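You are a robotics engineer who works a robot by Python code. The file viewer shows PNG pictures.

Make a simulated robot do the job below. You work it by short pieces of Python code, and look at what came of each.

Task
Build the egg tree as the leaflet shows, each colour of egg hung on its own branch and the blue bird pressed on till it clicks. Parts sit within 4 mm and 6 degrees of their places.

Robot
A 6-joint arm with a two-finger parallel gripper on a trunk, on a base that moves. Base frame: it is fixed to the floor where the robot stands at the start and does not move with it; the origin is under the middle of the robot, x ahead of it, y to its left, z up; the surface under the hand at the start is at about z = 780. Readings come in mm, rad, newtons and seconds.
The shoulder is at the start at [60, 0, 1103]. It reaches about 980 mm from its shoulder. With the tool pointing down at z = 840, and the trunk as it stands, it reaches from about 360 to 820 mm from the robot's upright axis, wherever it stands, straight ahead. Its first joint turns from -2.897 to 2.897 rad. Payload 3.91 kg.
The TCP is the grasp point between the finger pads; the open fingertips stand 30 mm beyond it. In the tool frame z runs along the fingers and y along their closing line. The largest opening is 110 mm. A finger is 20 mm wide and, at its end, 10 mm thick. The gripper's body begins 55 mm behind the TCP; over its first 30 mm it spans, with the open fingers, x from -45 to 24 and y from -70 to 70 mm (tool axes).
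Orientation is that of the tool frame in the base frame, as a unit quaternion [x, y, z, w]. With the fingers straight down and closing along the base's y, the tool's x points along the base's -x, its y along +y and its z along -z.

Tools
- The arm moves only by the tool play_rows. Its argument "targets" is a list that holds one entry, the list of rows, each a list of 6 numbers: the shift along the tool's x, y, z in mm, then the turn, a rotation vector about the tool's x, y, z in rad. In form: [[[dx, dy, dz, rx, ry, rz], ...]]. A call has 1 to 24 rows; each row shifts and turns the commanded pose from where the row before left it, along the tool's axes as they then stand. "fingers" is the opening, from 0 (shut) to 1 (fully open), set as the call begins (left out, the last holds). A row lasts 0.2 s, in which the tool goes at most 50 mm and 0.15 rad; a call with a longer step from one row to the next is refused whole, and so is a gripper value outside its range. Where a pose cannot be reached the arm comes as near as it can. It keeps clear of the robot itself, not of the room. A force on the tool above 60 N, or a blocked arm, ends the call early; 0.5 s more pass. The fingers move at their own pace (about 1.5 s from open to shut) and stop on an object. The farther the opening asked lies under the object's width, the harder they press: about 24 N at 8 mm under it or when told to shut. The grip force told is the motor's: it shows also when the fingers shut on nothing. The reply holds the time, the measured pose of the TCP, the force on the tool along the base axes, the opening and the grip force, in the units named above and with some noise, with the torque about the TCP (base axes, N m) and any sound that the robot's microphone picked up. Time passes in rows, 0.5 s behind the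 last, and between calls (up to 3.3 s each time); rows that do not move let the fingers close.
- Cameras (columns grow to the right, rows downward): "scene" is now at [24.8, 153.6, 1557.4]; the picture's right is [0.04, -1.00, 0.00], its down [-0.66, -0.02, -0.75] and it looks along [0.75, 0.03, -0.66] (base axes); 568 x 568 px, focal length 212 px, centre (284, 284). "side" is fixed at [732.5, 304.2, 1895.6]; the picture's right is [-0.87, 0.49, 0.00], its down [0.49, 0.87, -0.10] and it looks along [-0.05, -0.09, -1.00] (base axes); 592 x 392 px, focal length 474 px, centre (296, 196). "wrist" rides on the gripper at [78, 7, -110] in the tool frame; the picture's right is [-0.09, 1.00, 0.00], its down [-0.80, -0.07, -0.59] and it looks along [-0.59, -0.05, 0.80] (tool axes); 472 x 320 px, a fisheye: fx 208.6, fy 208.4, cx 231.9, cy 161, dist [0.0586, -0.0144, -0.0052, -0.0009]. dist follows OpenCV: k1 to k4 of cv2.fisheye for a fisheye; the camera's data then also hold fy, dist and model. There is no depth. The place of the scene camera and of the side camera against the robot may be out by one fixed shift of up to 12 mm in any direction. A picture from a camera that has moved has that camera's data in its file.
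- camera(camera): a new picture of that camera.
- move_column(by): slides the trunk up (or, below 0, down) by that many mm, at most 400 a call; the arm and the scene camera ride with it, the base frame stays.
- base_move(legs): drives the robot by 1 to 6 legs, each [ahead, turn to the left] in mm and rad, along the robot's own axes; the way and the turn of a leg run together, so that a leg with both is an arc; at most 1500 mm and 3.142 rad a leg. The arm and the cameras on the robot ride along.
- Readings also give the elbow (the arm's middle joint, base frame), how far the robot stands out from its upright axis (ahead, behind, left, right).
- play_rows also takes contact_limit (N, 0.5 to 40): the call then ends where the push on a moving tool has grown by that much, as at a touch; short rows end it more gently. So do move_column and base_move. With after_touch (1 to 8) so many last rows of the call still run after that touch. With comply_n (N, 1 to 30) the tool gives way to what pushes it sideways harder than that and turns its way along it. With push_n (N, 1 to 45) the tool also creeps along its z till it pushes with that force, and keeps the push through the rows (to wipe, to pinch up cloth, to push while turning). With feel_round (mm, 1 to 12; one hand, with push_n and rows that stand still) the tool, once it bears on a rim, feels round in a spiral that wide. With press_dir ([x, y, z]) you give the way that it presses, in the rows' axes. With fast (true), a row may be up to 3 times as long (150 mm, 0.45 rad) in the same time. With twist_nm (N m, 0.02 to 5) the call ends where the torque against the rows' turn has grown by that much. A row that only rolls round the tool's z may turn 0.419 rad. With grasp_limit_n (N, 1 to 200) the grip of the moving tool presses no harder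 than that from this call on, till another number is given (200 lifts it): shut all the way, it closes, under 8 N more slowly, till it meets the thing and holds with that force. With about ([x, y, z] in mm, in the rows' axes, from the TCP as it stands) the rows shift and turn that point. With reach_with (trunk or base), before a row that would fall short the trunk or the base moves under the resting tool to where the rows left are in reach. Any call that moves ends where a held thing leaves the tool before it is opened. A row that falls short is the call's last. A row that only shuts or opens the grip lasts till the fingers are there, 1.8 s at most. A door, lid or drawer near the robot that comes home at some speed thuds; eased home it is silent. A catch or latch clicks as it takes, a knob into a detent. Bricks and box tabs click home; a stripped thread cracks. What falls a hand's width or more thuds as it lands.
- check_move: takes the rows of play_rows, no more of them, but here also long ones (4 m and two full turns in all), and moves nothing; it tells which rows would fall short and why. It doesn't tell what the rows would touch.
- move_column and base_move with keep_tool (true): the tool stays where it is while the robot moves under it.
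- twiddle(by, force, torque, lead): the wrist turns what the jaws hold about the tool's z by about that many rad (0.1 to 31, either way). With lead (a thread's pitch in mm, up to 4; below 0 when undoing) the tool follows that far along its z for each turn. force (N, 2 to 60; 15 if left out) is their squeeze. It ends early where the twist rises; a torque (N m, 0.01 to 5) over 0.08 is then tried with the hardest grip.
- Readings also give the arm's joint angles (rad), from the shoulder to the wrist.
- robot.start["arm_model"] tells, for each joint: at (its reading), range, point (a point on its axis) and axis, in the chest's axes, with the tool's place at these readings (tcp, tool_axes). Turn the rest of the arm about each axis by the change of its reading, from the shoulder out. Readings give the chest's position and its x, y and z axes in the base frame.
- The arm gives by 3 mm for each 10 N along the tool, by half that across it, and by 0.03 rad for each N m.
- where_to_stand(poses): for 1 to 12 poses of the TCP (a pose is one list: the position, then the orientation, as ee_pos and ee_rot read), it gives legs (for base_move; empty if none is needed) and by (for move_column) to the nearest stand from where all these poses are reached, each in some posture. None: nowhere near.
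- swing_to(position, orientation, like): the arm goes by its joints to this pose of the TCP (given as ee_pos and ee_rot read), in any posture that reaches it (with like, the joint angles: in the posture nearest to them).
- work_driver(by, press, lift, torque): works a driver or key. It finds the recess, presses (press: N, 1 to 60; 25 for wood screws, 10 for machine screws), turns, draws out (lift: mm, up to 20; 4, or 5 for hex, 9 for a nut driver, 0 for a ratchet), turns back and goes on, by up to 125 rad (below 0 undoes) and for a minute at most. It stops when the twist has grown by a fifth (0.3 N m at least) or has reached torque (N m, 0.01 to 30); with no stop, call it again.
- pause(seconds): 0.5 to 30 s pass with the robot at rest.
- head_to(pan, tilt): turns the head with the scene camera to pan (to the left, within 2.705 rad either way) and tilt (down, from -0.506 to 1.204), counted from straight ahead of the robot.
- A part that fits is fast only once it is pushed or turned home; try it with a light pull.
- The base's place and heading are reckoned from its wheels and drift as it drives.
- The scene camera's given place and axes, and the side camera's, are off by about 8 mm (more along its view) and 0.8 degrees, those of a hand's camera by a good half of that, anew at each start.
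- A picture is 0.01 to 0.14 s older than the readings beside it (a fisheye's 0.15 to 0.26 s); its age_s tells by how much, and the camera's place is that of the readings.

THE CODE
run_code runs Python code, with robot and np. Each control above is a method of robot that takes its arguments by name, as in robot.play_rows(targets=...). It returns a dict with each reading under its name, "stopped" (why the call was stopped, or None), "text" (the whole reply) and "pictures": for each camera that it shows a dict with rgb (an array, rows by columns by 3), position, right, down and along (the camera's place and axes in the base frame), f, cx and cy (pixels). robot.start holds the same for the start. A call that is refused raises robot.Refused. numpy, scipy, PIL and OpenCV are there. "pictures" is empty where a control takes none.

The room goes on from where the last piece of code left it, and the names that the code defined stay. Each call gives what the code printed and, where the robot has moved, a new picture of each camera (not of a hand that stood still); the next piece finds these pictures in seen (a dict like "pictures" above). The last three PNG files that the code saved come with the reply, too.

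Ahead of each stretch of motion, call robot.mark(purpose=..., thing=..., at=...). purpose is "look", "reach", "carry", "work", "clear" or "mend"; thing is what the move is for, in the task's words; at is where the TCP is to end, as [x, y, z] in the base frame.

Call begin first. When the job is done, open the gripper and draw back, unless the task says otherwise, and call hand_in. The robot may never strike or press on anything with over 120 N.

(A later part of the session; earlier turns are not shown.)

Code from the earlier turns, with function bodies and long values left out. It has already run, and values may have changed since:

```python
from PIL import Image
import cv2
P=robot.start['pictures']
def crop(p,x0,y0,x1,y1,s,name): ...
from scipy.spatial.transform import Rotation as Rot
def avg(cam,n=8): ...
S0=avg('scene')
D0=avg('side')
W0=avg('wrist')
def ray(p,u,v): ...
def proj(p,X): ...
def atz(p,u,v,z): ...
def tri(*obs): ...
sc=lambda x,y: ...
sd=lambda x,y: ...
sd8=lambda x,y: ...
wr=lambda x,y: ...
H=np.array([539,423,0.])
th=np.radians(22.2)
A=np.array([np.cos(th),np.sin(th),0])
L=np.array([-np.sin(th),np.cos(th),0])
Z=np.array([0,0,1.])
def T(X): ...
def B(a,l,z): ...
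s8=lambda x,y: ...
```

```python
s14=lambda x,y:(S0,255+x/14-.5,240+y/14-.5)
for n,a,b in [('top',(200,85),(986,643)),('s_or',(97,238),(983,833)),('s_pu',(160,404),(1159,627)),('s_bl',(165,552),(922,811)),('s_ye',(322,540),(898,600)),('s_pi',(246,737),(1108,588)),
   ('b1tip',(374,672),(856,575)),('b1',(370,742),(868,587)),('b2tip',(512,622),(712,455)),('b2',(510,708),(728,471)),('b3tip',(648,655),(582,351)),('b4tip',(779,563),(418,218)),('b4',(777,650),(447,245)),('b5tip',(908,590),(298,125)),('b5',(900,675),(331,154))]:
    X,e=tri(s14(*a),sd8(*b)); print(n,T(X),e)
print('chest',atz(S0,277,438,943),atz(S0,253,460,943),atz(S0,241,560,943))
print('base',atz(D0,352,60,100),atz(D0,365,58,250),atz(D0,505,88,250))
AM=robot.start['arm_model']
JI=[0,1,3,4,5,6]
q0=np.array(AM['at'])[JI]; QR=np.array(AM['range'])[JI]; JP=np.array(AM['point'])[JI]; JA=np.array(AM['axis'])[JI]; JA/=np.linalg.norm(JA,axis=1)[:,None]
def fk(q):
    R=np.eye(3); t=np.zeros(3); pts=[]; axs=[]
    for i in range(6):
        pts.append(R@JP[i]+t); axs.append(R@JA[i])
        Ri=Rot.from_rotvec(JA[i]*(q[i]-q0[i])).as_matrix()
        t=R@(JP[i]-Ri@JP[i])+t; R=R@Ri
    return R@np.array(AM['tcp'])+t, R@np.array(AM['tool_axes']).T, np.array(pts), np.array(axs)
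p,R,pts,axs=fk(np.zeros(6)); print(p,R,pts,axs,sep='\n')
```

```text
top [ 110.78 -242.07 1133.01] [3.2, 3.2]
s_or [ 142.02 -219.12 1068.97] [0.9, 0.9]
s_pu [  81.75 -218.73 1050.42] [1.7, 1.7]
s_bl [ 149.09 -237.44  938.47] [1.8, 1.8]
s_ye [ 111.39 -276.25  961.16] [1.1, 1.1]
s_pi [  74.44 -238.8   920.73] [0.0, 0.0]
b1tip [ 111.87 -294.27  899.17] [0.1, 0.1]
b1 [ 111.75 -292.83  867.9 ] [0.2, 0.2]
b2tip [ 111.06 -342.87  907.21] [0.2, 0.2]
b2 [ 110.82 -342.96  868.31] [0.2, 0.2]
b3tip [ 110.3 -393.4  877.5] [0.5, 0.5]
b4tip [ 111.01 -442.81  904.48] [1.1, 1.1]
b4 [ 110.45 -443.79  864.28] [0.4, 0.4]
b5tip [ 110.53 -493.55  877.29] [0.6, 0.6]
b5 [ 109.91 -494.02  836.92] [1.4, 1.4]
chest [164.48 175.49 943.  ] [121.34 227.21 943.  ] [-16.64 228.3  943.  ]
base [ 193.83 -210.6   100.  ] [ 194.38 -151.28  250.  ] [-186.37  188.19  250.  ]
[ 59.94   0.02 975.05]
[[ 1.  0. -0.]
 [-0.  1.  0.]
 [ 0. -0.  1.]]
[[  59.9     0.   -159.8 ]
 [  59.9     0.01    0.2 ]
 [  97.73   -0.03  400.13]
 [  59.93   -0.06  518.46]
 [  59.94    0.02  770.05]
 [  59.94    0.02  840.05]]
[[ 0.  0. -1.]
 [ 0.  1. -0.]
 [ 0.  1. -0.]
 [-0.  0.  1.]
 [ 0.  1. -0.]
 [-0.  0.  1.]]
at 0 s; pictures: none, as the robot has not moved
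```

```python
L1=np.hypot(37.8,400); L2=np.hypot(37.8,370); al1=np.arctan2(37.8,400); al2=np.arctan2(37.8,370)
Rz=lambda a:Rot.from_rotvec([0,0,a]).as_matrix(); Ry=lambda a:Rot.from_rotvec([0,a,0]).as_matrix(); Rx=lambda a:Rot.from_rotvec([a,0,0]).as_matrix()
rad=np.radians; deg=np.degrees; unit=lambda v:np.asarray(v,float)/np.linalg.norm(v)
def ik(P,R,ch,hd,flip=False):
    C=Rz(hd); W=C.T@(P-205*R[:,2]-ch); Rc=C.T@R
    psi=np.arctan2(W[1],W[0]-60); r=np.hypot(W[1],W[0]-60); h=W[2]; d=np.hypot(r,h)
    c=(d*d-L1**2-L2**2)/(2*L1*L2)
    if c>1: return None,d
    b=np.arccos(c); q3=b+al1+al2
    q2=np.arctan2(r,h)-np.arctan2(L2*np.sin(b),L1+L2*np.cos(b))-al1
    M=(Rz(psi)@Ry(q2+q3)).T@Rc
    q5=np.arccos(np.clip(M[2,2],-1,1)); q4=np.arctan2(M[1,2],M[0,2]); q6=np.arctan2(M[2,1],-M[2,0])
    if flip: q5=-q5; q4-=np.pi*np.sign(q4); q6-=np.pi*np.sign(q6)
    return np.array([-psi,q2,q3,q4,q5,q6]),d
def frame(z,x):
    z=unit(z); x=unit(x-z*(x@z)); return np.stack([x,np.cross(z,x),z],1)
print(ik(np.array([461.1,-178.4,1100.3]),frame(-Z,np.array([-1,0,0.])),np.array([0,0,1102.3]),0))
out=lambda az:-A*np.cos(rad(az))+L*np.sin(rad(az))   # az 0 front, +90 left
sax=lambda az,el:out(az)*np.cos(rad(el))+Z*np.sin(rad(el))
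poses={}
poses['trunk pick']=(B(110,-242,1160),frame(-Z,-A)); poses['trunk put']=(B(0,0,1100),frame(-Z,L))
poses['b5']=(B(110,-494,878),frame(-Z,-A))
for n,az,el,z0,ln in [('pi',90,30,899,132),('ye',0,30,939,132),('bl',-90,30,917,132),('pu',125,45,1012,110),('or',-125,45,1032,110)]:
    s=sax(az,el); poses['ins '+n]=(B(0,0,z0)+s*ln,frame(-s,-A if n!='ye' else -Z))
    poses['egg '+n]=(B(0,0,z0)+s*(ln-20)-25*Z,frame(-sax(az,65),out(az)))
poses['ins bl2']=(poses['ins bl'][0],frame(-sax(-90,30)-0.25*A,A))
poses['egg pick y']=(B(230,-451,830),frame(-sax(0,65),-A)); poses['egg pick b']=(B(230,-202,830),frame(-sax(0,65),-A))
poses['bird']=(B(252,-113,835),frame(-Z,-A)); poses['bird put']=(B(0,0,1170),frame(-Z,L))
for st in [(-530,-188,22),(-520,-170,30),(-540,-150,40)]:
    ch=B(st[0],st[1],1180); print(st)
    for n,(P_,R_) in poses.items():
        q,d=ik(P_,R_,ch,rad(st[2])); print('  ',n,q,round(d))
```

```text
(array([ 0.42,  0.2 ,  1.99,  0.  ,  0.96, -0.42]), np.float64(483.64942882215837))
(-530, -188, 22)
   trunk pick [ 0.09  0.54  1.52  0.    1.09 -0.09] 611
   trunk put [-0.38  0.44  1.86  0.    0.84  1.95] 521
   b5 [ 0.48  1.1   1.28  0.    0.76 -0.49] 663
   ins pi [-0.8   1.17  1.18 -0.65  1.66  1.05] 681
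   egg pi [-0.67  0.94  1.55 -0.41  0.98  2.53] 603
   ins ye [-0.82  0.64  2.63 -2.38  1.14 -3.04] 269
   egg ye [-0.58  0.51  2.42 -2.17  0.28  2.73] 344
   ins bl [ 0.21  0.83  1.97  1.18  1.15 -1.2 ] 490
   egg bl [-0.01  0.71  2.03  0.87  0.58 -2.34] 472
   ins pu [-0.56  0.99  1.04 -0.29  1.84  0.74] 705
   egg pu [-0.51  0.82  1.39 -0.19  1.34  2.77] 640
   ins or [-0.01  0.7   1.55  0.63  1.43 -0.41] 602
   egg or [-0.12  0.62  1.7   0.44  1.08 -2.33] 565
   ins bl2 [0.18 0.9  1.8  0.94 1.3  2.12] 538
   egg pick y [ 0.4   1.26  1.15  0.49  0.36 -0.83] 687
   egg pick b [ 0.02  1.16  1.41  0.07  0.14 -0.09] 635
   bird [-0.11  1.38  0.8   0.    0.97  0.1 ] 739
   bird put [-0.38  0.35  1.78  0.    1.    1.95] 543
(-520, -170, 30)
   trunk pick [ 0.28  0.52  1.54  0.    1.08 -0.14] 605
   trunk put [-0.2   0.41  1.92  0.    0.81  1.91] 504
   b5 [ 0.66  1.11  1.26  0.    0.77 -0.53] 667
   ins pi [-0.64  1.11  1.31 -0.67  1.59  1.09] 656
   egg pi [-0.51  0.9   1.65 -0.44  0.92  2.54] 579
   ins ye [-0.63  0.64  2.7  -2.44  1.2  -2.99] 245
   egg ye [-0.39  0.49  2.48 -2.35  0.3   2.86] 322
   ins bl [ 0.41  0.83  1.98  1.14  1.17 -1.22] 488
   egg bl [ 0.18  0.7   2.06  0.86  0.59 -2.39] 463
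   ins pu [-0.39  0.93  1.17 -0.31  1.77  0.73] 684
   egg pu [-0.34  0.77  1.48 -0.2   1.29  2.76] 619
   ins or [ 0.17  0.69  1.59  0.61  1.44 -0.45] 593
   egg or [ 0.07  0.6   1.75  0.43  1.07 -2.37] 553
   ins bl2 [0.38 0.89 1.81 0.9  1.31 2.1 ] 534
   egg pick y [ 0.58  1.27  1.14  0.51  0.38 -0.89] 689
   egg pick b [ 0.2   1.14  1.45  0.24  0.12 -0.3 ] 627
   bird [0.07 1.34 0.89 0.   0.92 0.07] 728
   bird put [-0.2   0.31  1.85  0.    0.98  1.91] 526
(-540, -150, 40)
   trunk pick [ 0.49  0.59  1.43  0.    1.12 -0.18] 631
   trunk put [0.04 0.43 1.88 0.   0.83 1.84] 516
   b5 [ 0.86  1.2   1.07  0.    0.88 -0.55] 702
   ins pi [-0.41  1.11  1.33 -0.71  1.56  1.06] 652
   egg pi [-0.27  0.9   1.64 -0.47  0.91  2.5 ] 580
   ins ye [-0.29  0.64  2.7  -2.59  1.22 -3.02] 243
   egg ye [-0.1   0.5   2.47 -2.48  0.28  2.88] 328
   ins bl [ 0.63  0.86  1.87  1.07  1.21 -1.16] 517
   egg bl [ 0.42  0.73  1.97  0.78  0.64 -2.36] 488
   ins pu [-0.16  0.94  1.14 -0.34  1.77  0.68] 689
   egg pu [-0.11  0.79  1.45 -0.23  1.29  2.71] 626
   ins or [ 0.39  0.74  1.49  0.58  1.5  -0.45] 617
   egg or [ 0.3   0.64  1.67  0.4   1.12 -2.39] 574
   ins bl2 [0.59 0.93 1.71 0.85 1.37 2.14] 563
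   egg pick y [ 0.78  1.35  0.93  0.41  0.5  -0.8 ] 722
   egg pick b [ 0.42  1.19  1.34  0.25  0.19 -0.35] 651
   bird [0.29 1.42 0.71 0.   1.01 0.03] 748
   bird put [0.04 0.34 1.8  0.   1.   1.84] 537
at 0 s; pictures: none, as the robot has not moved
```

```python
W0=avg('wrist',40)
Wf=np.mean(W0['all'],0)
wf=lambda x,y:(W0,471-(x/5-.5),319-(100+y/5-.5))
# leaflet plane from rays: fit a rectangle
from scipy.optimize import least_squares
obs=[((0,1),wf(45,272)),((0,0),wf(466,897)),((1,0),wf(1362,582)),((0,1),sc(572,436)),((0,0),sc(648,972)),((1,0),s8(944,660)),((1,1),s8(928,97)),((0,1),sd(832,136)),((0,0),sd(941,44))]
def lp(x,s,t):
    u=Rz(x[3])@(-L); v=Rz(x[3])@(A*np.sin(x[4])+Z*np.cos(x[4]))
    return x[:3]+np.multiply.outer(s*x[5],u)+np.multiply.outer(t*x[6],v)
f=lambda x:np.concatenate([proj(o[0],lp(x,np.float64(st[0]),np.float64(st[1])))-o[1:] for st,o in obs])
rs=least_squares(f,[404,153,780,0,.5,420,297]); print(rs.x,rs.fun); LF=rs.x
for st in [(0,0),(0,1),(1,0),(1,1)]: print(st,T(lp(LF,*map(np.float64,st))))
def rect(p,img,s0,s1,t0,t1,k):
    s,t=np.meshgrid(np.linspace(s0,s1,int((s1-s0)*LF[5]*k)),np.linspace(t1,t0,int((t1-t0)*LF[6]*k)))
    uv=proj(p,lp(LF,s,t)).astype(np.float32)
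    return np.clip(cv2.remap(img.astype(np.float32),uv[...,0],uv[...,1],cv2.INTER_LANCZOS4),0,255).astype(np.uint8)
def sharp(img,s=0.9,n=12):
    img=img.astype(np.float32)+1; e=img.copy(); g=lambda a:cv2.GaussianBlur(a,(0,0),s)
    for i in range(n): e*=g(img/g(e))
    return e-1
Image.fromarray(rect(W0,sharp(Wf),.3,1.02,-.02,.5,4.5)).save('a.png')
Image.fromarray(rect(S0,S0['rgb'],-.02,1.02,-.02,1.02,3)).save('b.png')
Image.fromarray(rect(W0,sharp(Wf),-.02,1.02,-.02,1.02,3)).save('c.png')
```

```text
[402.64 151.84 771.61  -0.06   0.52 429.05 309.12] [ 0.05 -0.92  0.56  0.3   2.3  -0.26 -0.39  0.25  0.97  1.56  2.56 -0.57  1.48 -1.67 -0.87  0.23 -0.45  0.23]
(0, 0) [-228.7  -199.54  771.61]
(0, 1) [ -76.17 -209.   1040.31]
(1, 0) [-255.27 -627.76  771.61]
(1, 1) [-102.74 -637.22 1040.31]
at 0 s; pictures: a.png, b.png, c.png
```

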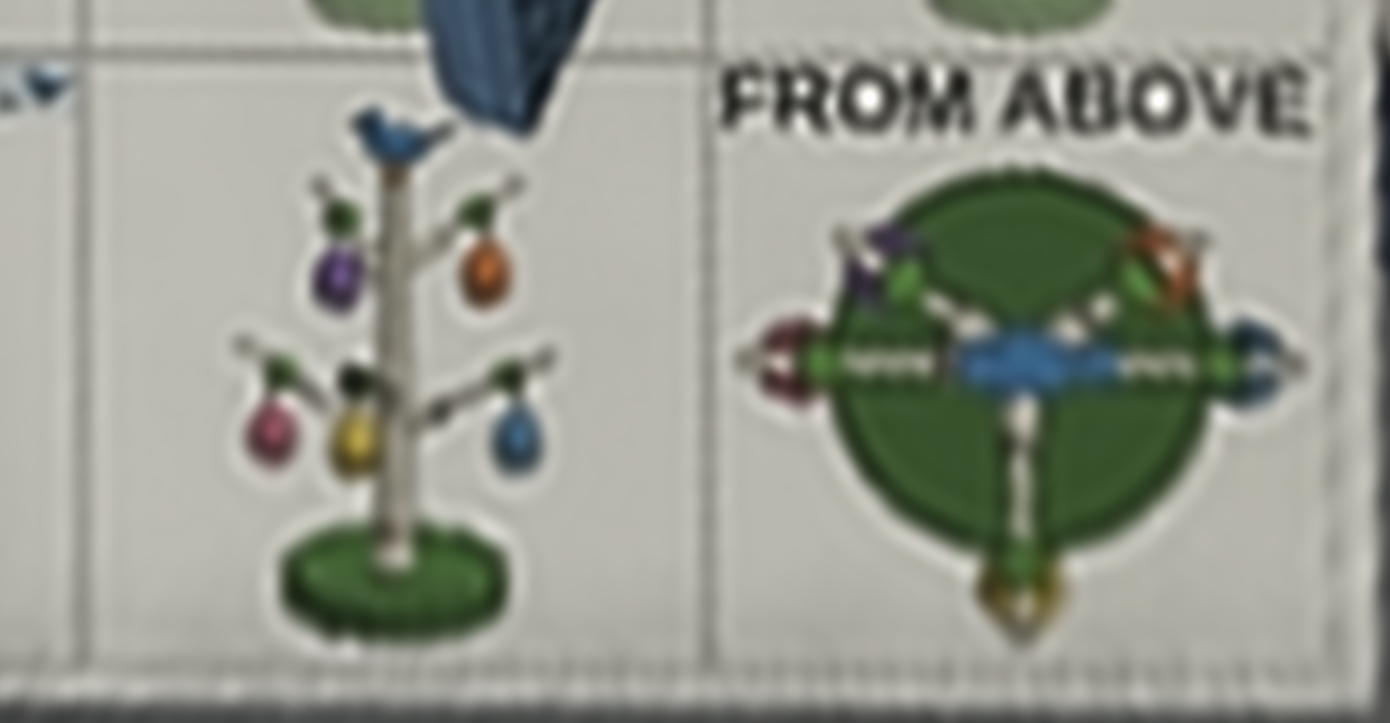

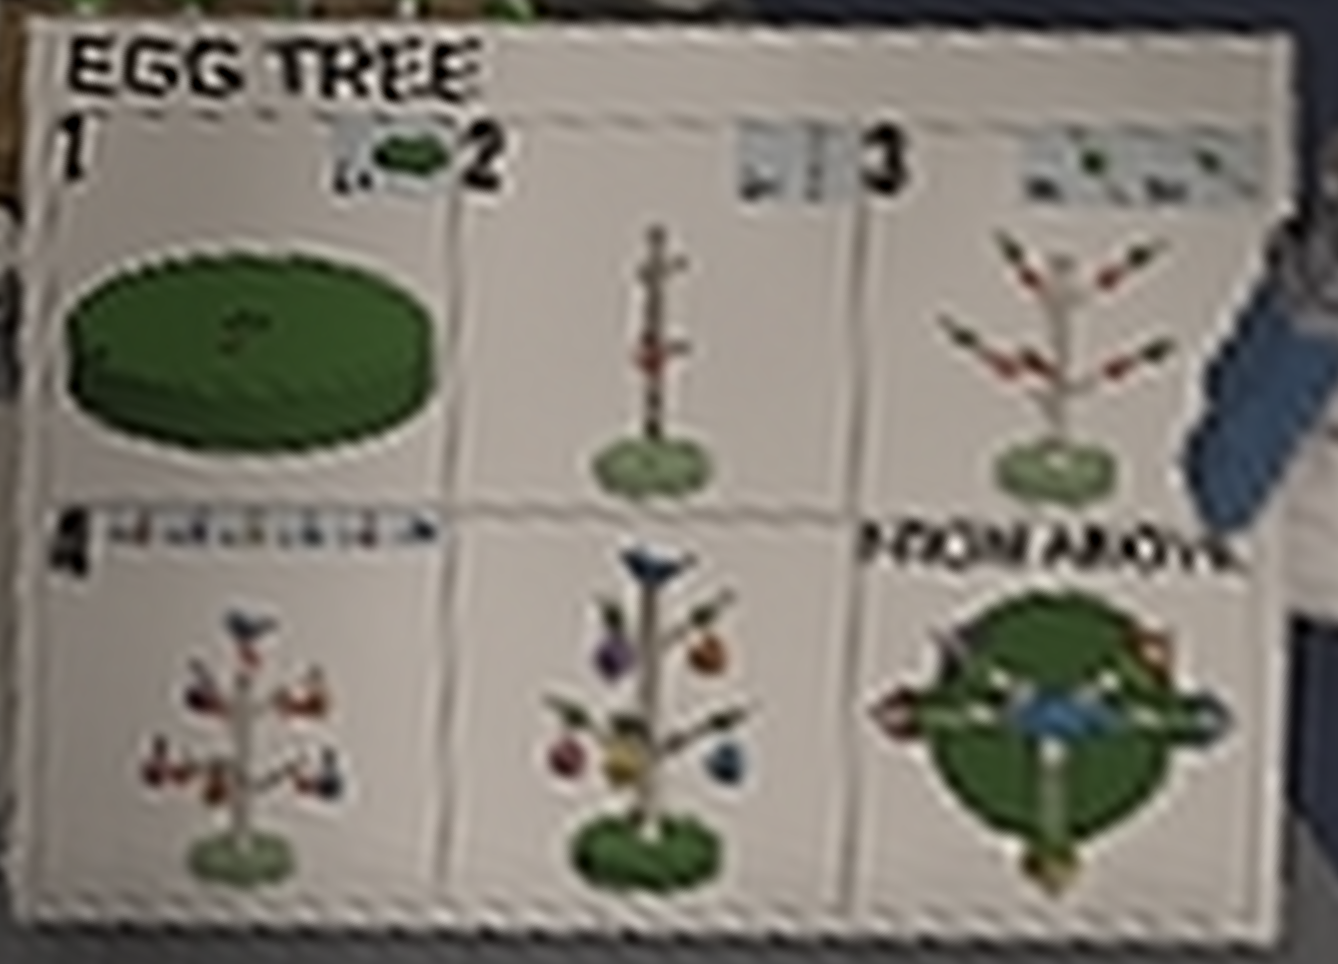

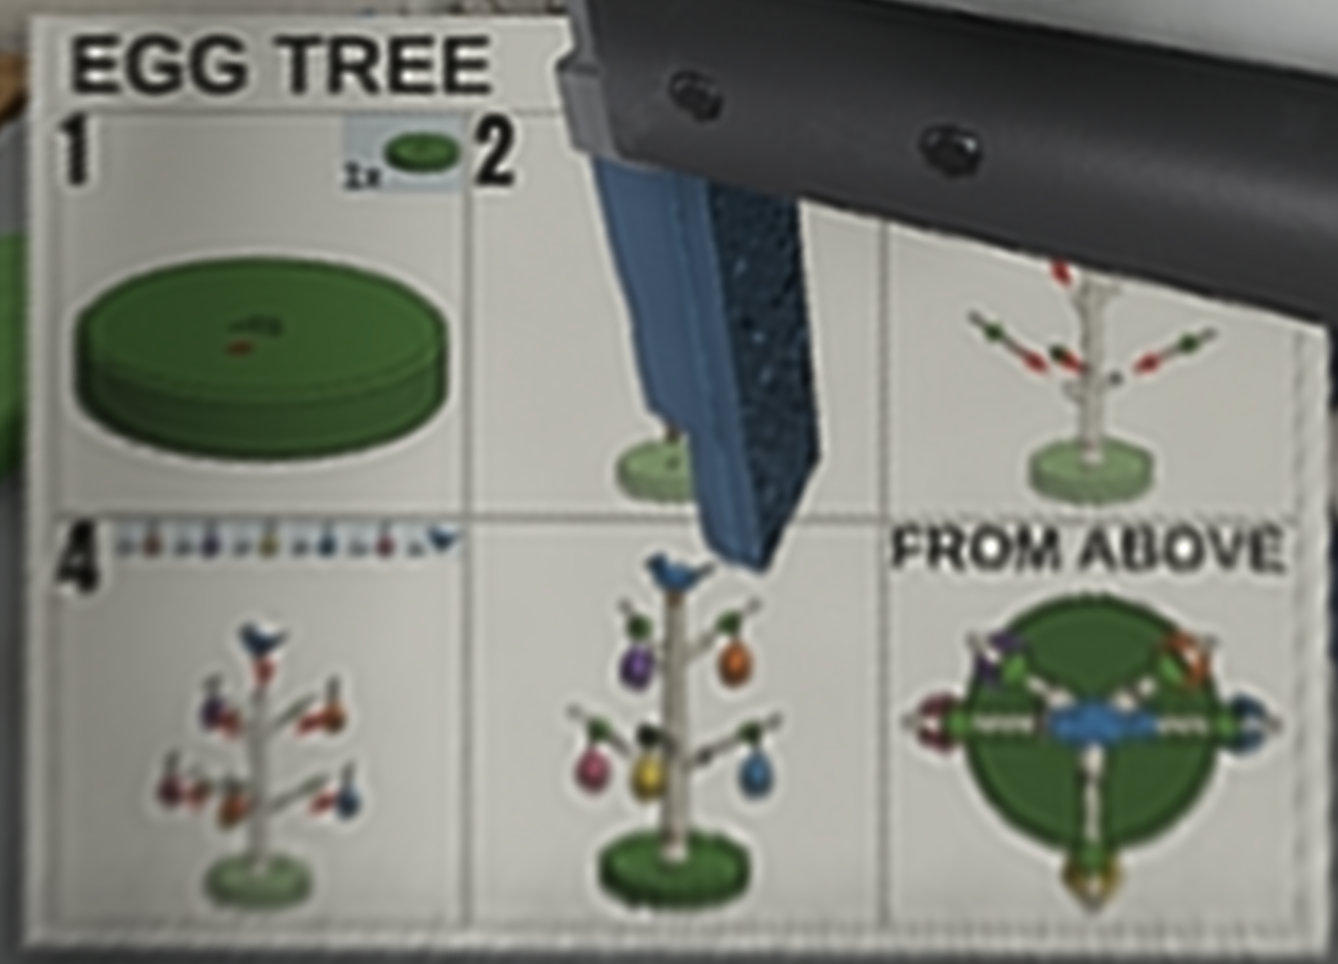

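```python
def show(r):
    global last
    last=r
    print('t',r['t'],'stop',r['stopped'],'T',T(r['ee_pos']),'F',r['wrist_force'],'M',r['ft_torque'],'gap',r['finger_gap'],r['finger_force'],'q',r['joint angles'])
    std={'stopped','text','t','ee_pos','ee_rot','wrist_force','ft_torque','finger_gap','finger_force','joint angles','elbow','trunk travel left (down, up)','robot x, y, heading','stands out','chest position','chest axes','head pan, tilt','pictures'}
    ex={k:v for k,v in r.items() if k not in std}
    if ex: print('   ',ex)
    return r
robot.mark(purpose='reach',thing='tree trunk',at=list(B(110,-242,1100)))
r=show(robot.move_column(by=75))
W1=avg('wrist',16); S1=avg('scene',4); D1=avg('side',4); W1['st']=r
r=show(robot.base_move(legs=[[128,0.39]]))
print(r['text'])
W2=avg('wrist',16); S2=avg('scene',4); D2=avg('side',4); W2['st']=r
```

```text
t 1.5 stop None T [-300.16 -527.49 1174.4 ] F [-0.6, 0.2, -0.2] M [-0.01, 0.04, 0.02] gap 110.0 0.0 q [0.421, 0.197, 0.0, 1.99, 0.0, 0.955, -0.421]
t 3.7 stop None T [ -71.33 -398.7  1173.8 ] F [-0.4, 0.2, -0.6] M [0.01, 0.05, 0.04] gap 110.0 0.0 q [0.419, 0.195, 0.0, 1.99, 0.0, 0.956, -0.419]
t: 3.7
ee_pos: [623.6, 26.9, 1173.8]
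ee_rot: [-0.2, 0.98, 0.0, 0.0]
wrist_force: [-0.4, 0.2, -0.6]
ft_torque: [0.01, 0.05, 0.04]
finger_gap: 110.0
finger_force: 0.0
joint angles: [0.419, 0.195, 0.0, 1.99, 0.0, 0.956, -0.419]
elbow: [298.3, 33.5, 1562.4]
trunk travel left (down, up): [-603.0, 7.0]
robot x, y, heading: [129.0, 11.6, 0.4]
stands out: [517.0, 260.0, 263.0, 263.0]
chest position: [130.8, 11.7, 1178.0]
chest axes: [[0.9207, 0.3902, -0.0005], [-0.3902, 0.9207, 0.0001], [0.0005, 0.0001, 1.0]]
head pan, tilt: [0.037, 0.717]
at 4 s; pictures: scene, wrist, side
```

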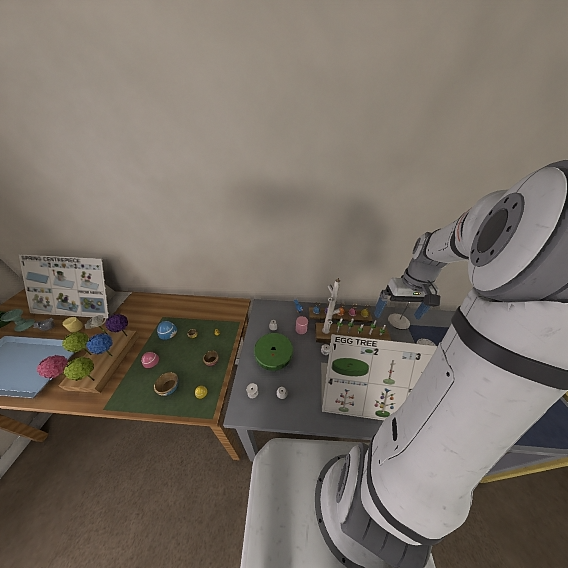

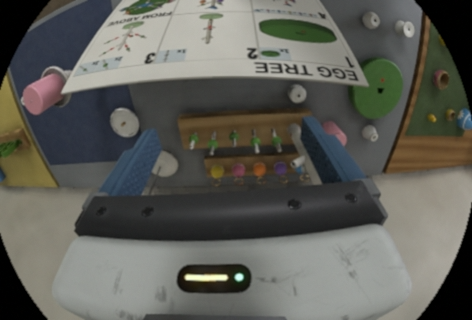

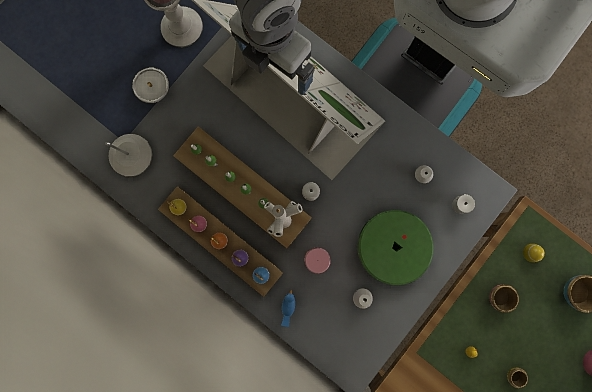

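```python
def wcrop(p,x0,y0,x1,y1,s,name,sh=True,pts=None,g=1.0):
    im=np.mean(p['all'],0) if 'all' in p else p['rgb'].astype(float)
    if sh and p.get('model')=='fisheye': im=sharp(im,0.85,8)
    im=np.clip(im*g,0,255).astype(np.uint8)
    I=np.array(Image.fromarray(im).crop((x0,y0,x1,y1)).resize((int((x1-x0)*s),int((y1-y0)*s)),Image.LANCZOS))
    if pts is not None:
        for u,v in np.reshape(pts,(-1,2)): cv2.circle(I,(int(round((u+.5-x0)*s)),int(round((v+.5-y0)*s))),2,(255,0,0),-1)
    Image.fromarray(I).save(name)
wcrop(W2,165,100,325,200,8,'a.png',g=1.3); wcrop(S2,245,220,465,380,6,'b.png'); wcrop(D2,210,0,340,110,9,'c.png',g=1.3)
print(repr(last['ee_rot']),repr(last['ee_pos']), W2['position'],[repr(W2[k].tolist()) for k in('right','down','along')])
print(W2['r'].keys())
```

```text
[-0.2, 0.98, 0.0, 0.0] [623.6, 26.9, 1173.8] [ 549.5    3.8 1284.5] ['[-0.3073, 0.9517, 0.0008]', '[0.7653, 0.2467, 0.5945]', '[0.5655, 0.1832, -0.8041]']
dict_keys(['stopped', 'text', 'taken', 'pictures'])
at 4 s; pictures: a.png, b.png, c.png
```

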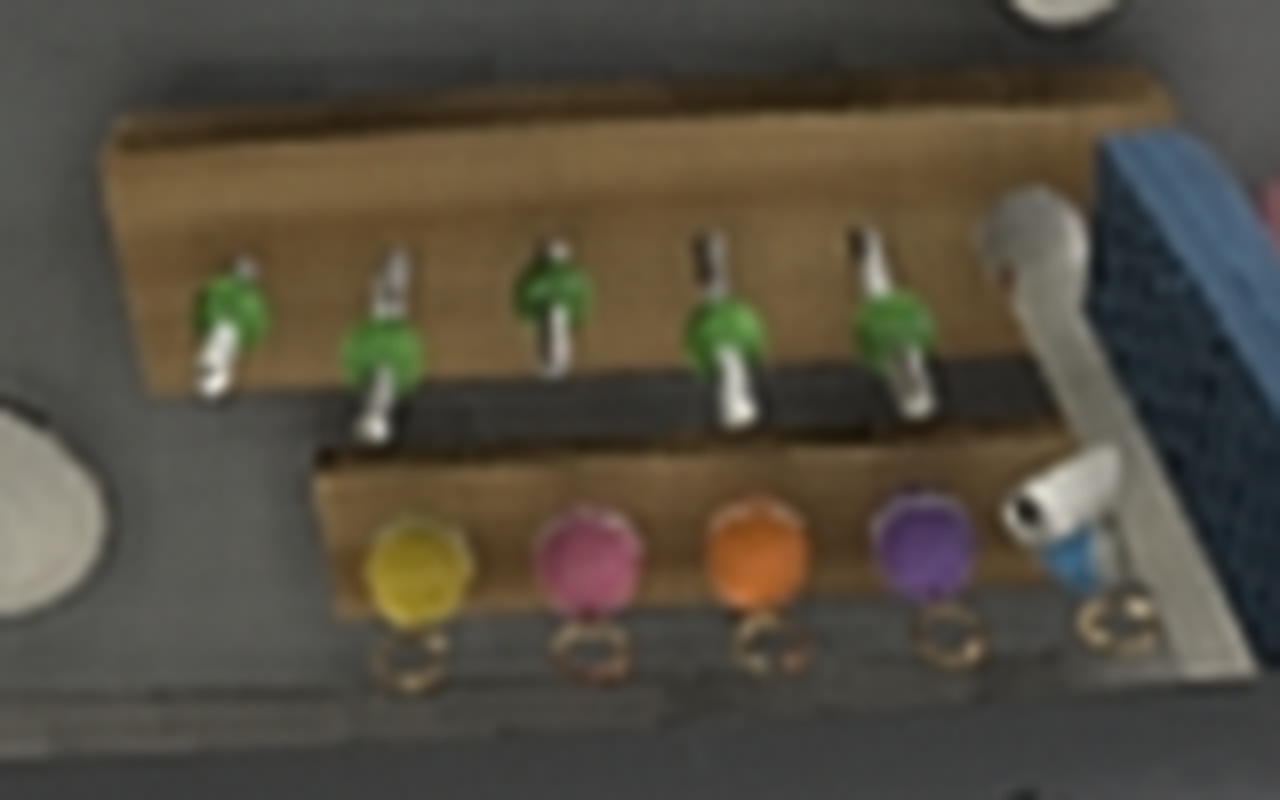

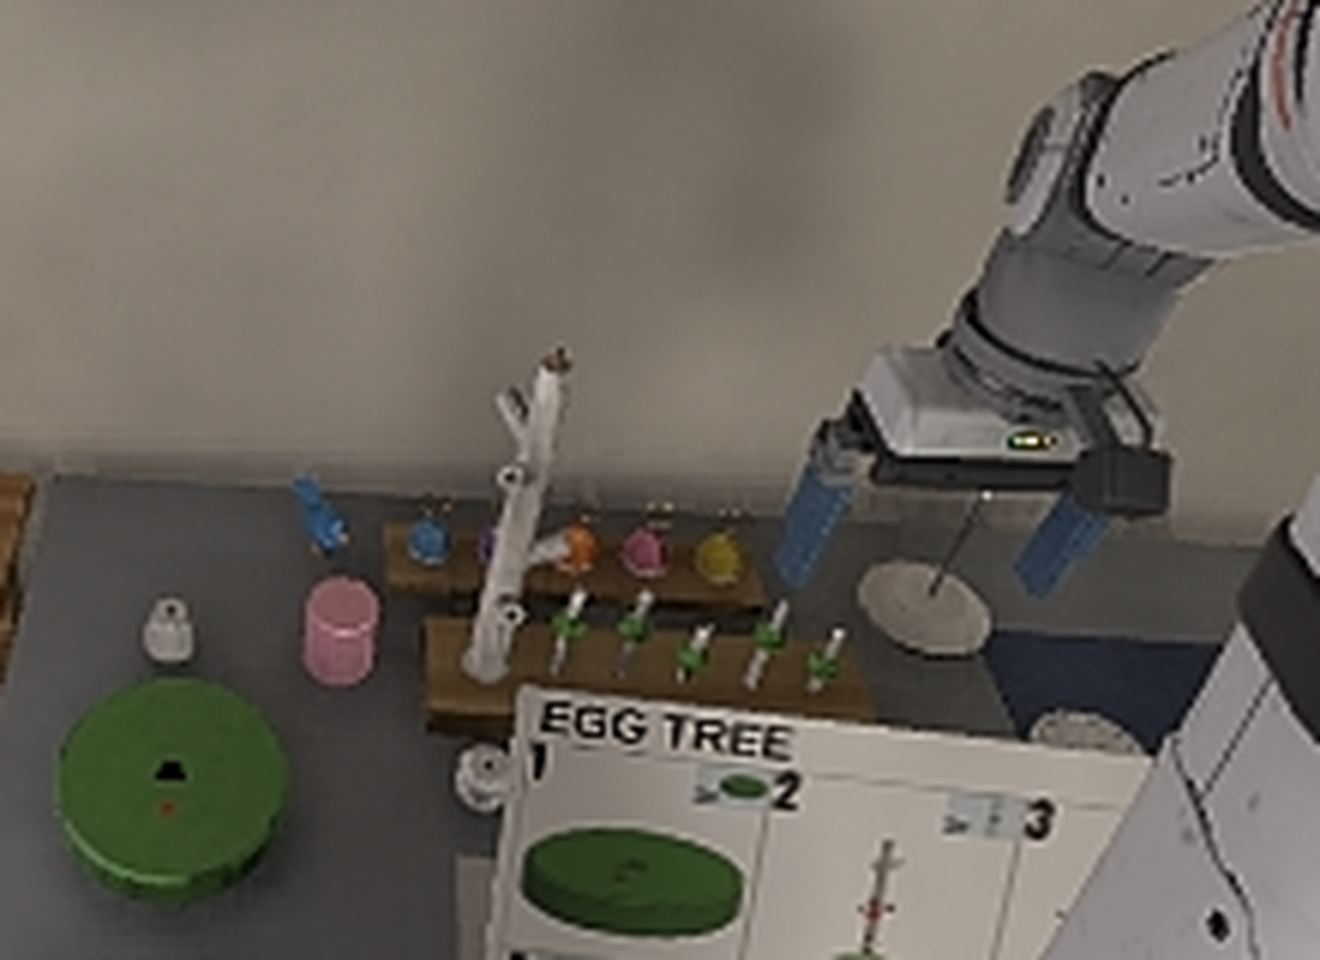

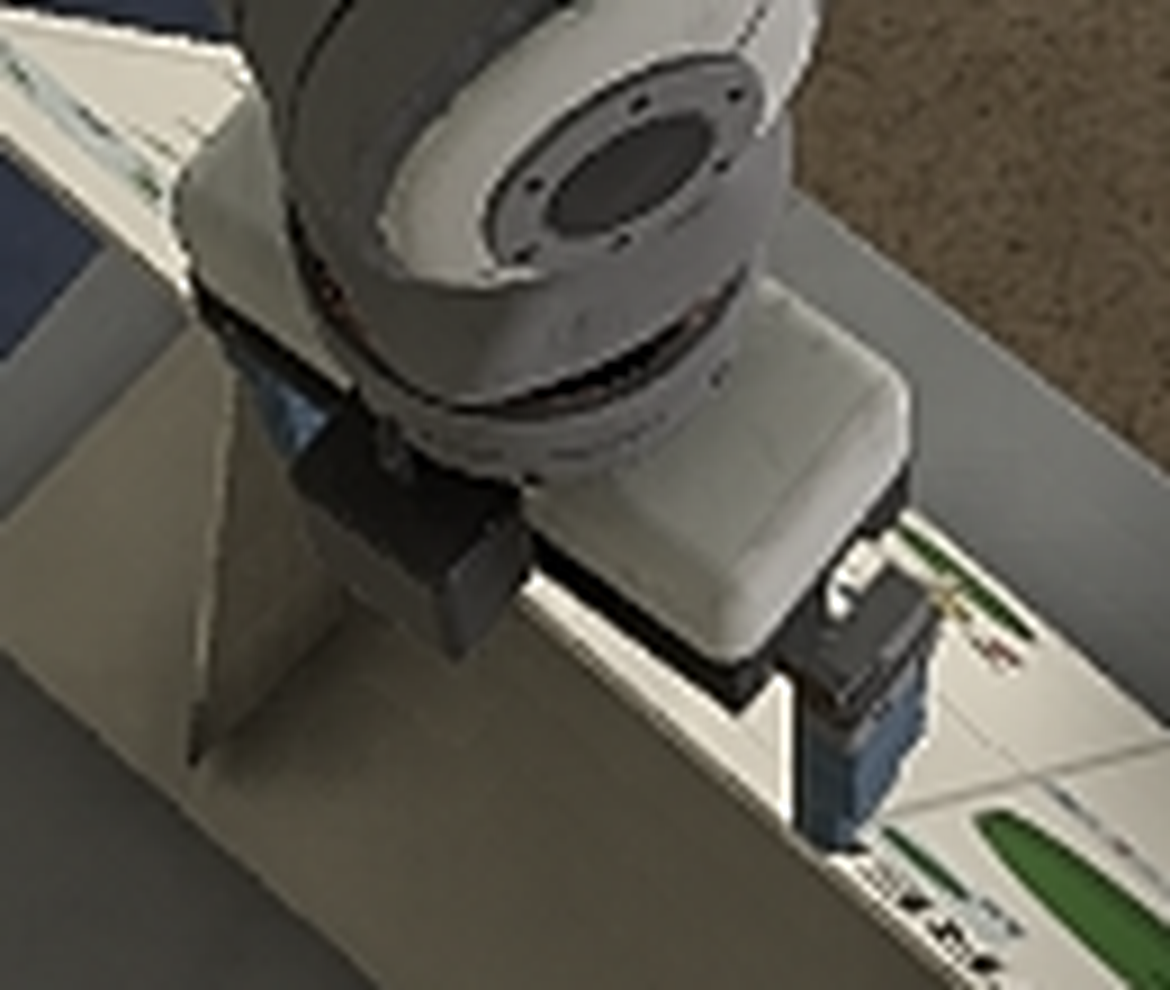

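```python
def avg(cam,n=8):
    ps=[robot.camera(camera=cam)['pictures'][cam] for i in range(n)]
    q=dict(ps[-1]); m=np.mean([p['rgb'].astype(np.float32) for p in ps],0); q['all']=[m]; q['rgb']=m.astype(np.uint8)
    for k in ('position','right','down','along'): q[k]=np.mean([p[k] for p in ps],0)
    q['sd']=(np.std([p['position'] for p in ps],0),np.std([p['along'] for p in ps],0)*1000)
    return q
w=avg('wrist',16); print(w['position'],w['sd'],last['pictures'].keys())
def camR(p): return np.stack([p['right'],p['down'],p['along']],1)
for w_,st in [(P['wrist'],robot.start),(W1,W1['st']),(W2,W2['st']),(w,last)]:
    R_=Rot.from_quat(st['ee_rot']).as_matrix()
    print(R_.T@(w_['position']-st['ee_pos']),(R_.T@camR(w_)).T.ravel().round(4).tolist())
    q=np.array(st['joint angles'])[JI]; p_,R2,_,_=fk(q); C=np.array(st['chest axes']).T
    print('  fk diff',C@p_+st['chest position']-st['ee_pos'],Rot.from_matrix((C@R2).T@R_).as_rotvec()*1000)
```

```text
[ 549.5    3.8 1284.5] (array([0., 0., 0.]), array([0., 0., 0.])) dict_keys([])
[  78.58    6.2  -109.66] [-0.0876, 0.9961, 0.0018, -0.8016, -0.0695, -0.5939, -0.5915, -0.0534, 0.8046]
  fk diff [-0.64 -1.26 -0.14] [-0.24 -1.56  0.1 ]
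[  77.38    7.4  -109.45] [-0.0885, 0.996, 0.0001, -0.8035, -0.0713, -0.5909, -0.5886, -0.0524, 0.8067]
  fk diff [ 0.38 -0.24 -0.6 ] [ 0.07 -2.47  0.1 ]
[  77.23    7.78 -110.7 ] [-0.0902, 0.996, -0.0008, -0.8008, -0.0729, -0.5945, -0.5921, -0.053, 0.8041]
  fk diff [1.09 0.19 1.86] [-0.14  0.04 -1.67]
[  77.23    7.78 -110.7 ] [-0.0902, 0.996, -0.0008, -0.8008, -0.0729, -0.5945, -0.5921, -0.053, 0.8041]
  fk diff [1.09 0.19 1.86] [-0.14  0.04 -1.67]
at 4 s; pictures: none, as the robot has not moved
```

```python
print(P['wrist']['position'],W0['position'],W1['position']); print(W0['along'].tolist(),W1['along'].tolist(),W0['right'].tolist(),W1['right'].tolist())
print(S0['position'],S1['position'],S2['position'])
from scipy.interpolate import CubicSpline, PchipInterpolator
from scipy.spatial.transform import Slerp
CH=np.array([130.2,11.7,1178.]); HD=np.arctan2(.3902,.9207)
def pose(r): return np.array(r['ee_pos'],float),Rot.from_quat(r['ee_rot']).as_matrix()
def path(start,wps,vmax=45,wmax=0.14,blend=0.5,ramp=2.0):
    """poses (one per row) along a polyline with rounded corners and eased ends"""
    K=[start]+list(wps); dense=[]; qs=[]
    for (p0,R0),(p1,R1) in zip(K[:-1],K[1:]):
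        rv=Rot.from_matrix(R0.T@R1).as_rotvec(); n=max(1,int(np.ceil(20*max(np.linalg.norm(p1-p0)/vmax,np.linalg.norm(rv)/wmax))))
        for s in np.arange(n)/n: dense.append(p0+s*(p1-p0)); qs.append(Rot.from_matrix(R0@Rot.from_rotvec(rv*s).as_matrix()).as_quat())
    dense.append(K[-1][0]); qs.append(Rot.from_matrix(K[-1][1]).as_quat())
    for i in range(1,len(qs)):
        if qs[i]@qs[i-1]<0: qs[i]=-qs[i]
    X=np.hstack([dense,qs]); m=max(1,int(20*ramp))
    X=np.vstack([[X[0]]*m,X,[X[-1]]*m]); X=np.stack([np.convolve(X[:,j],np.ones(m+1)/(m+1),'valid') for j in range(7)],1)
    n=int(np.ceil((len(X)-1)/20)); ii=np.linspace(0,len(X)-1,n+1)[1:]
    X=np.stack([np.interp(ii,np.arange(len(X)),X[:,j]) for j in range(7)],1)
    return [(x[:3],Rot.from_quat(x[3:]).as_matrix()) for x in X]
def rows_of(start,ps):
    rows=[]; p0,R0=start
    for p,R in ps:
        rows.append([float(v) for v in np.r_[R0.T@(p-p0),Rot.from_matrix(R0.T@R).as_rotvec()]]); p0,R0=p,R
    return rows
# obstacles: point clouds with radii
def seg(p0,p1,r,step=6):
    n=int(np.linalg.norm(p1-p0)/step)+2; return np.c_[np.linspace(p0,p1,n),np.full(n,r)]
OB={}
s_,t_=np.meshgrid(np.linspace(0,1,60),np.linspace(0,1,40)); OB['leaflet']=np.c_[lp(LF,s_.ravel(),t_.ravel()),np.full(s_.size,2)]
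OB['wall']=np.array([[*B(335,l,z),0] for l in range(-700,300,15) for z in range(780,1500,15)])
OB['table']=np.array([[*B(a,l,780),0] for l in range(-700,400,15) for a in range(-290,335,15)])
OB['candle']=seg(B(134,-124,780),B(134,-124,840),33)
for i,(x,y) in enumerate([(394,310),(352,414),(661,488),(645,216)]): OB['bell%d'%i]=np.array([[x,y,802,28.]])
X_,_=tri((S2,245+987/6-.5,220+495/6-.5),(D2,107,143)); print('stick',T(X_),T(atz(D2,130,154,785))); OB['stick']=seg(atz(D2,130,154,785),X_+20*Z,10)
SK={'pi':(90,30,899),'ye':(0,30,939),'bl':(-90,30,917),'pu':(125,35,1022),'or':(-125,35,1042)}
def trunk_pts(a,l,daz):
    return np.vstack([seg(B(a,l,815),B(a,l,1122),13)]+[seg(B(a,l,z),B(a,l,z)+42*sax(az+daz,el),10) for az,el,z in SK.values()])
OB['trunk']=trunk_pts(111,-242,-90)
BR={1:(111,-293,905),2:(111,-343,905),3:(111,-393,877),4:(111,-443,905),5:(111,-493,877)}
for i,(a,l,z) in BR.items(): OB['b%d'%i]=np.vstack([seg(B(a,l,815),B(a,l,z-4),4),[[*B(a,l,z-39),12]]])
EG={'bl':-202,'pu':-264,'or':-326,'pi':-389,'ye':-451}
for k,l in EG.items(): OB['e'+k]=np.array([[*B(239,l,812),21],[*B(239,l,852),16]])
OB['rack']=np.array([[*B(a,l,815),0] for a in range(67,160,10) for l in range(-532,-190,10)]+[[*B(a,l,800),0] for a in range(205,280,10) for l in range(-483,-160,10)])
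def boxd(X,lo,hi):
    d=np.maximum(np.maximum(np.array(lo)-X,X-np.array(hi)),0); return np.linalg.norm(d,axis=1)
def segd(X,a,b):
    t=np.clip((X-a)@(b-a)/((b-a)@(b-a)),0,1); return np.linalg.norm(X-a-t[:,None]*(b-a),axis=1)
def clear(ps,gap,held=None,skip=(),thr=30):
    res={}; qs=[]
    for i,(p,R) in enumerate(ps):
        q,d=ik(p,R,CH,HD)
        if q is None: print('no IK',i,d); continue
        qs.append(q); _,_,pts,_=fk(q); pts=pts@Rz(HD).T+CH
        for n,O in OB.items():
            if n in skip: continue
            X=(O[:,:3]-p)@R; Xa=X.copy(); Xa[:,1]=abs(Xa[:,1])
            D={'finger':np.minimum(boxd(Xa,(-10,gap/2,0),(10,gap/2+11,30)),boxd(Xa,(-11,gap/2,-55),(11,gap/2+15,0))),
               'body':np.minimum(boxd(X,(-26,-66,-112),(26,66,-55)),boxd(X,(-47,-20,-112),(0,20,-70))),
               'cam':np.minimum(boxd(X,(62,-15,-140),(105,29,-95)),boxd(X,(20,-8,-135),(80,20,-105))),
               'wrist':np.minimum(segd(X,np.array([0,0,-135.]),np.array([0,0,-205.]))-45,np.linalg.norm(X-[0,0,-205],axis=1)-62),
               'arm':np.minimum(segd(O[:,:3],pts[4],pts[3]+(pts[3]-pts[4])*.4)-55,segd(O[:,:3],pts[1],pts[2])-75)}
            if held is not None: D['held']=(np.linalg.norm(X[:,None]-held[None,:,:3],axis=2)-held[None,:,3]).min(1)
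            for k,v in D.items():
                m=(v-O[:,3]).min()
                if m<res.get((n,k),(thr,))[0]: res[(n,k)]=(round(m),i)
    qs=np.array(qs); print('rows',len(ps),'near:',res)
    print('  joint margin',np.minimum(qs-QR[:,0],QR[:,1]-qs).min(0),'max step',abs(np.diff(qs,axis=0)).max(0) if len(qs)>1 else '', 'min q5',abs(qs[:,4]).min().round(2))
CMD=pose(last)
RT=frame(-Z,-A)
ps=path(CMD,[(B(60,-275,1195),RT),(B(105,-242,1185),RT)]); clear(ps,60)
```

```text
[ 382.3 -172.2 1209.8] [ 382.3 -172.2 1209.8] [ 382.8 -171.4 1283.7]
[0.5931, -0.0534, -0.8034] [0.5902, -0.0524, -0.8055] [0.0876, 0.9961, -0.0016] [0.0885, 0.996, 0.0001]
[  24.8  153.6 1557.4] [  24.8  153.7 1632.5] [  93.2  162.6 1632.5]
stick [ 219.53 -629.75  905.69] [ 216.51 -621.94  785.  ]
rows 8 near: {('trunk', 'finger'): (30, 6)}
  joint margin [2.46 1.55 0.58 2.86 0.87 2.6 ] max step [0.08 0.07 0.1  0.   0.04 0.08] min q5 0.96
at 4 s; pictures: none, as the robot has not moved
```

```python
V={}
def run(ps,gap=None,**kw):
    global CMD
    rows=rows_of(CMD,ps)
    if gap is not None: kw['fingers']=gap/110
    r=robot.play_rows(targets=[rows],**kw); show(r)
    p,R=pose(r)
    if r['stopped']: CMD=(p,R); print(r['text'])
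    else: CMD=ps[-1]
    print('   err vs cmd (tool)',ps[-1][1].T@(p-ps[-1][0]),Rot.from_matrix(ps[-1][1].T@R).as_rotvec()*1000)
    return r
def snap(name,n=16):
    w=avg('wrist',n); w['st']=last; w['cmd']=CMD; V[name]=w; return w
robot.mark(purpose='reach',thing='tree trunk',at=list(B(110,-242,1100)))
r=run(ps,60); w=snap('t1'); print(r['pictures'].keys())
W2['cmd']=pose(W2['st']); V['t0']=W2
wcrop(w,0,0,472,240,3,'a.png',g=1.2); wcrop(w,170,30,300,210,7,'b.png',g=1.2)
```

```text
t 5.7 stop None T [ 105.6  -243.56 1187.7 ] F [-0.3, -0.1, -0.3] M [0.0, 0.0, -0.01] gap 60.7 0.1 q [0.042, 0.508, 0.0, 1.482, -0.005, 1.154, -0.03]
    {"joints allow a turn about the tool's z of": [2.967, -2.967]}
   err vs cmd (tool) [-0.6  -1.56 -2.7 ] [ 3.16  4.7  -3.01]
dict_keys([])
at 6 s; pictures: scene, wrist, side, a.png, b.png
```

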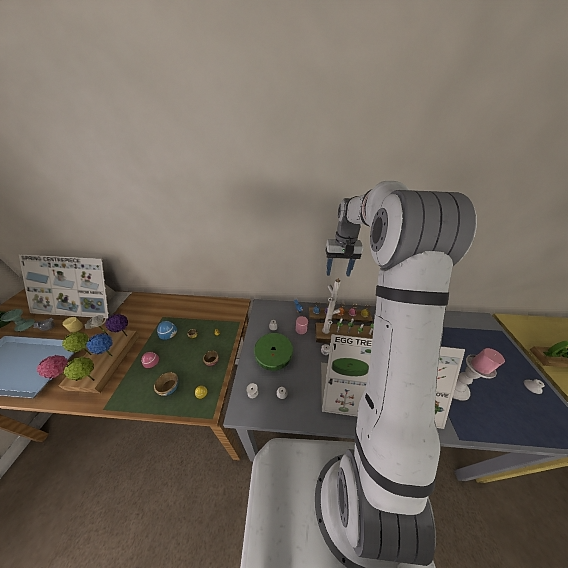

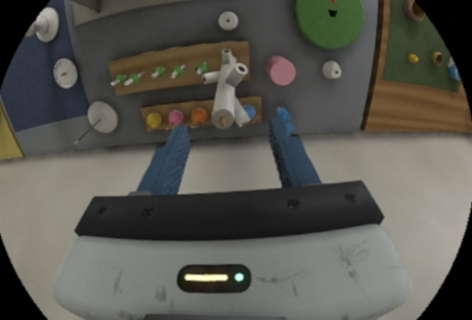

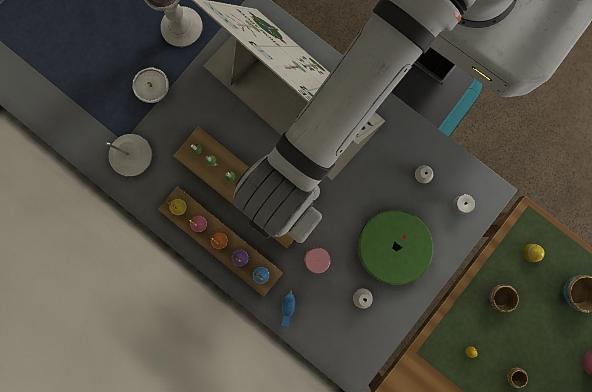

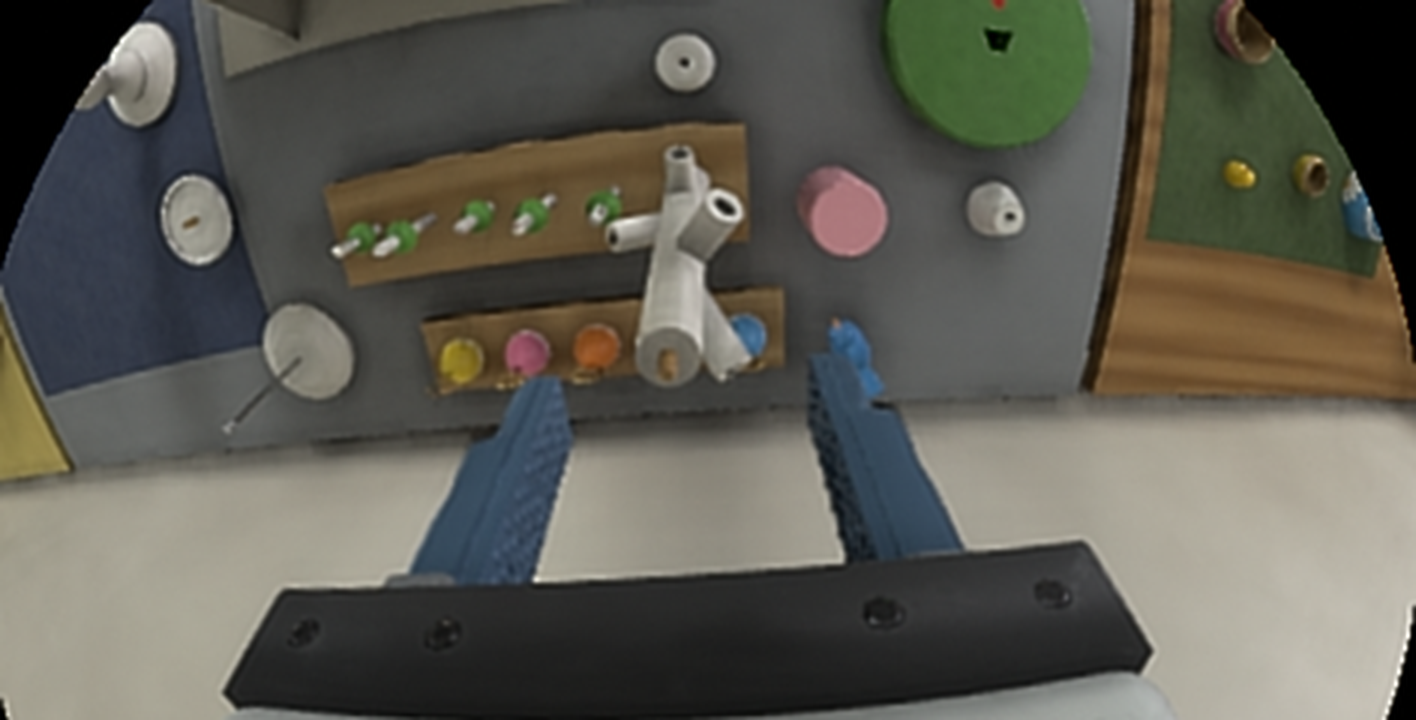

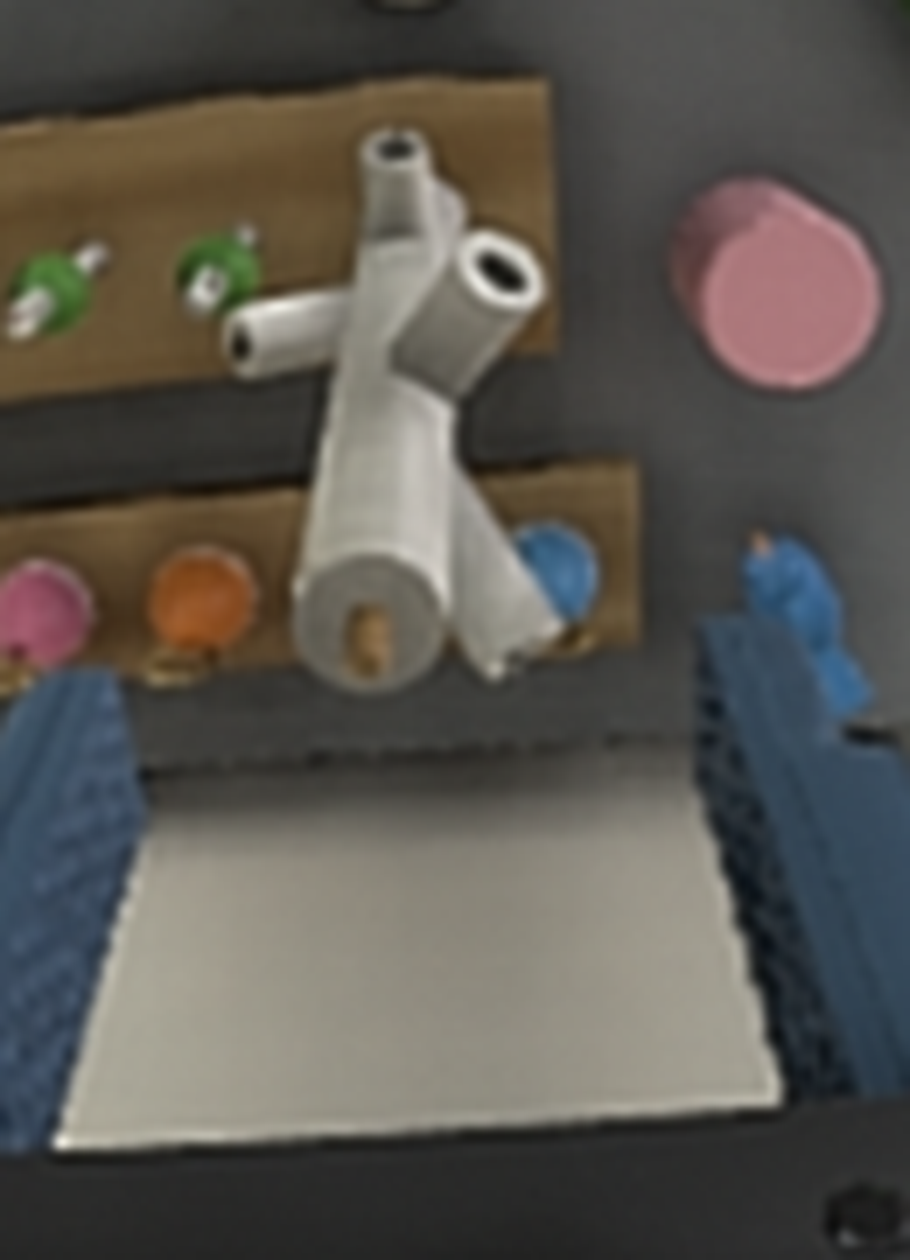

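```python
wcrop(V['t1'],70,100,400,245,4.5,'a.png',g=1.7); wcrop(V['t0'],70,100,400,245,4.5,'b.png',g=1.7); wcrop(V['t0'],270,0,472,160,7,'c.png',g=1.3)
```

```text
at 6 s; pictures: a.png, b.png, c.png
```

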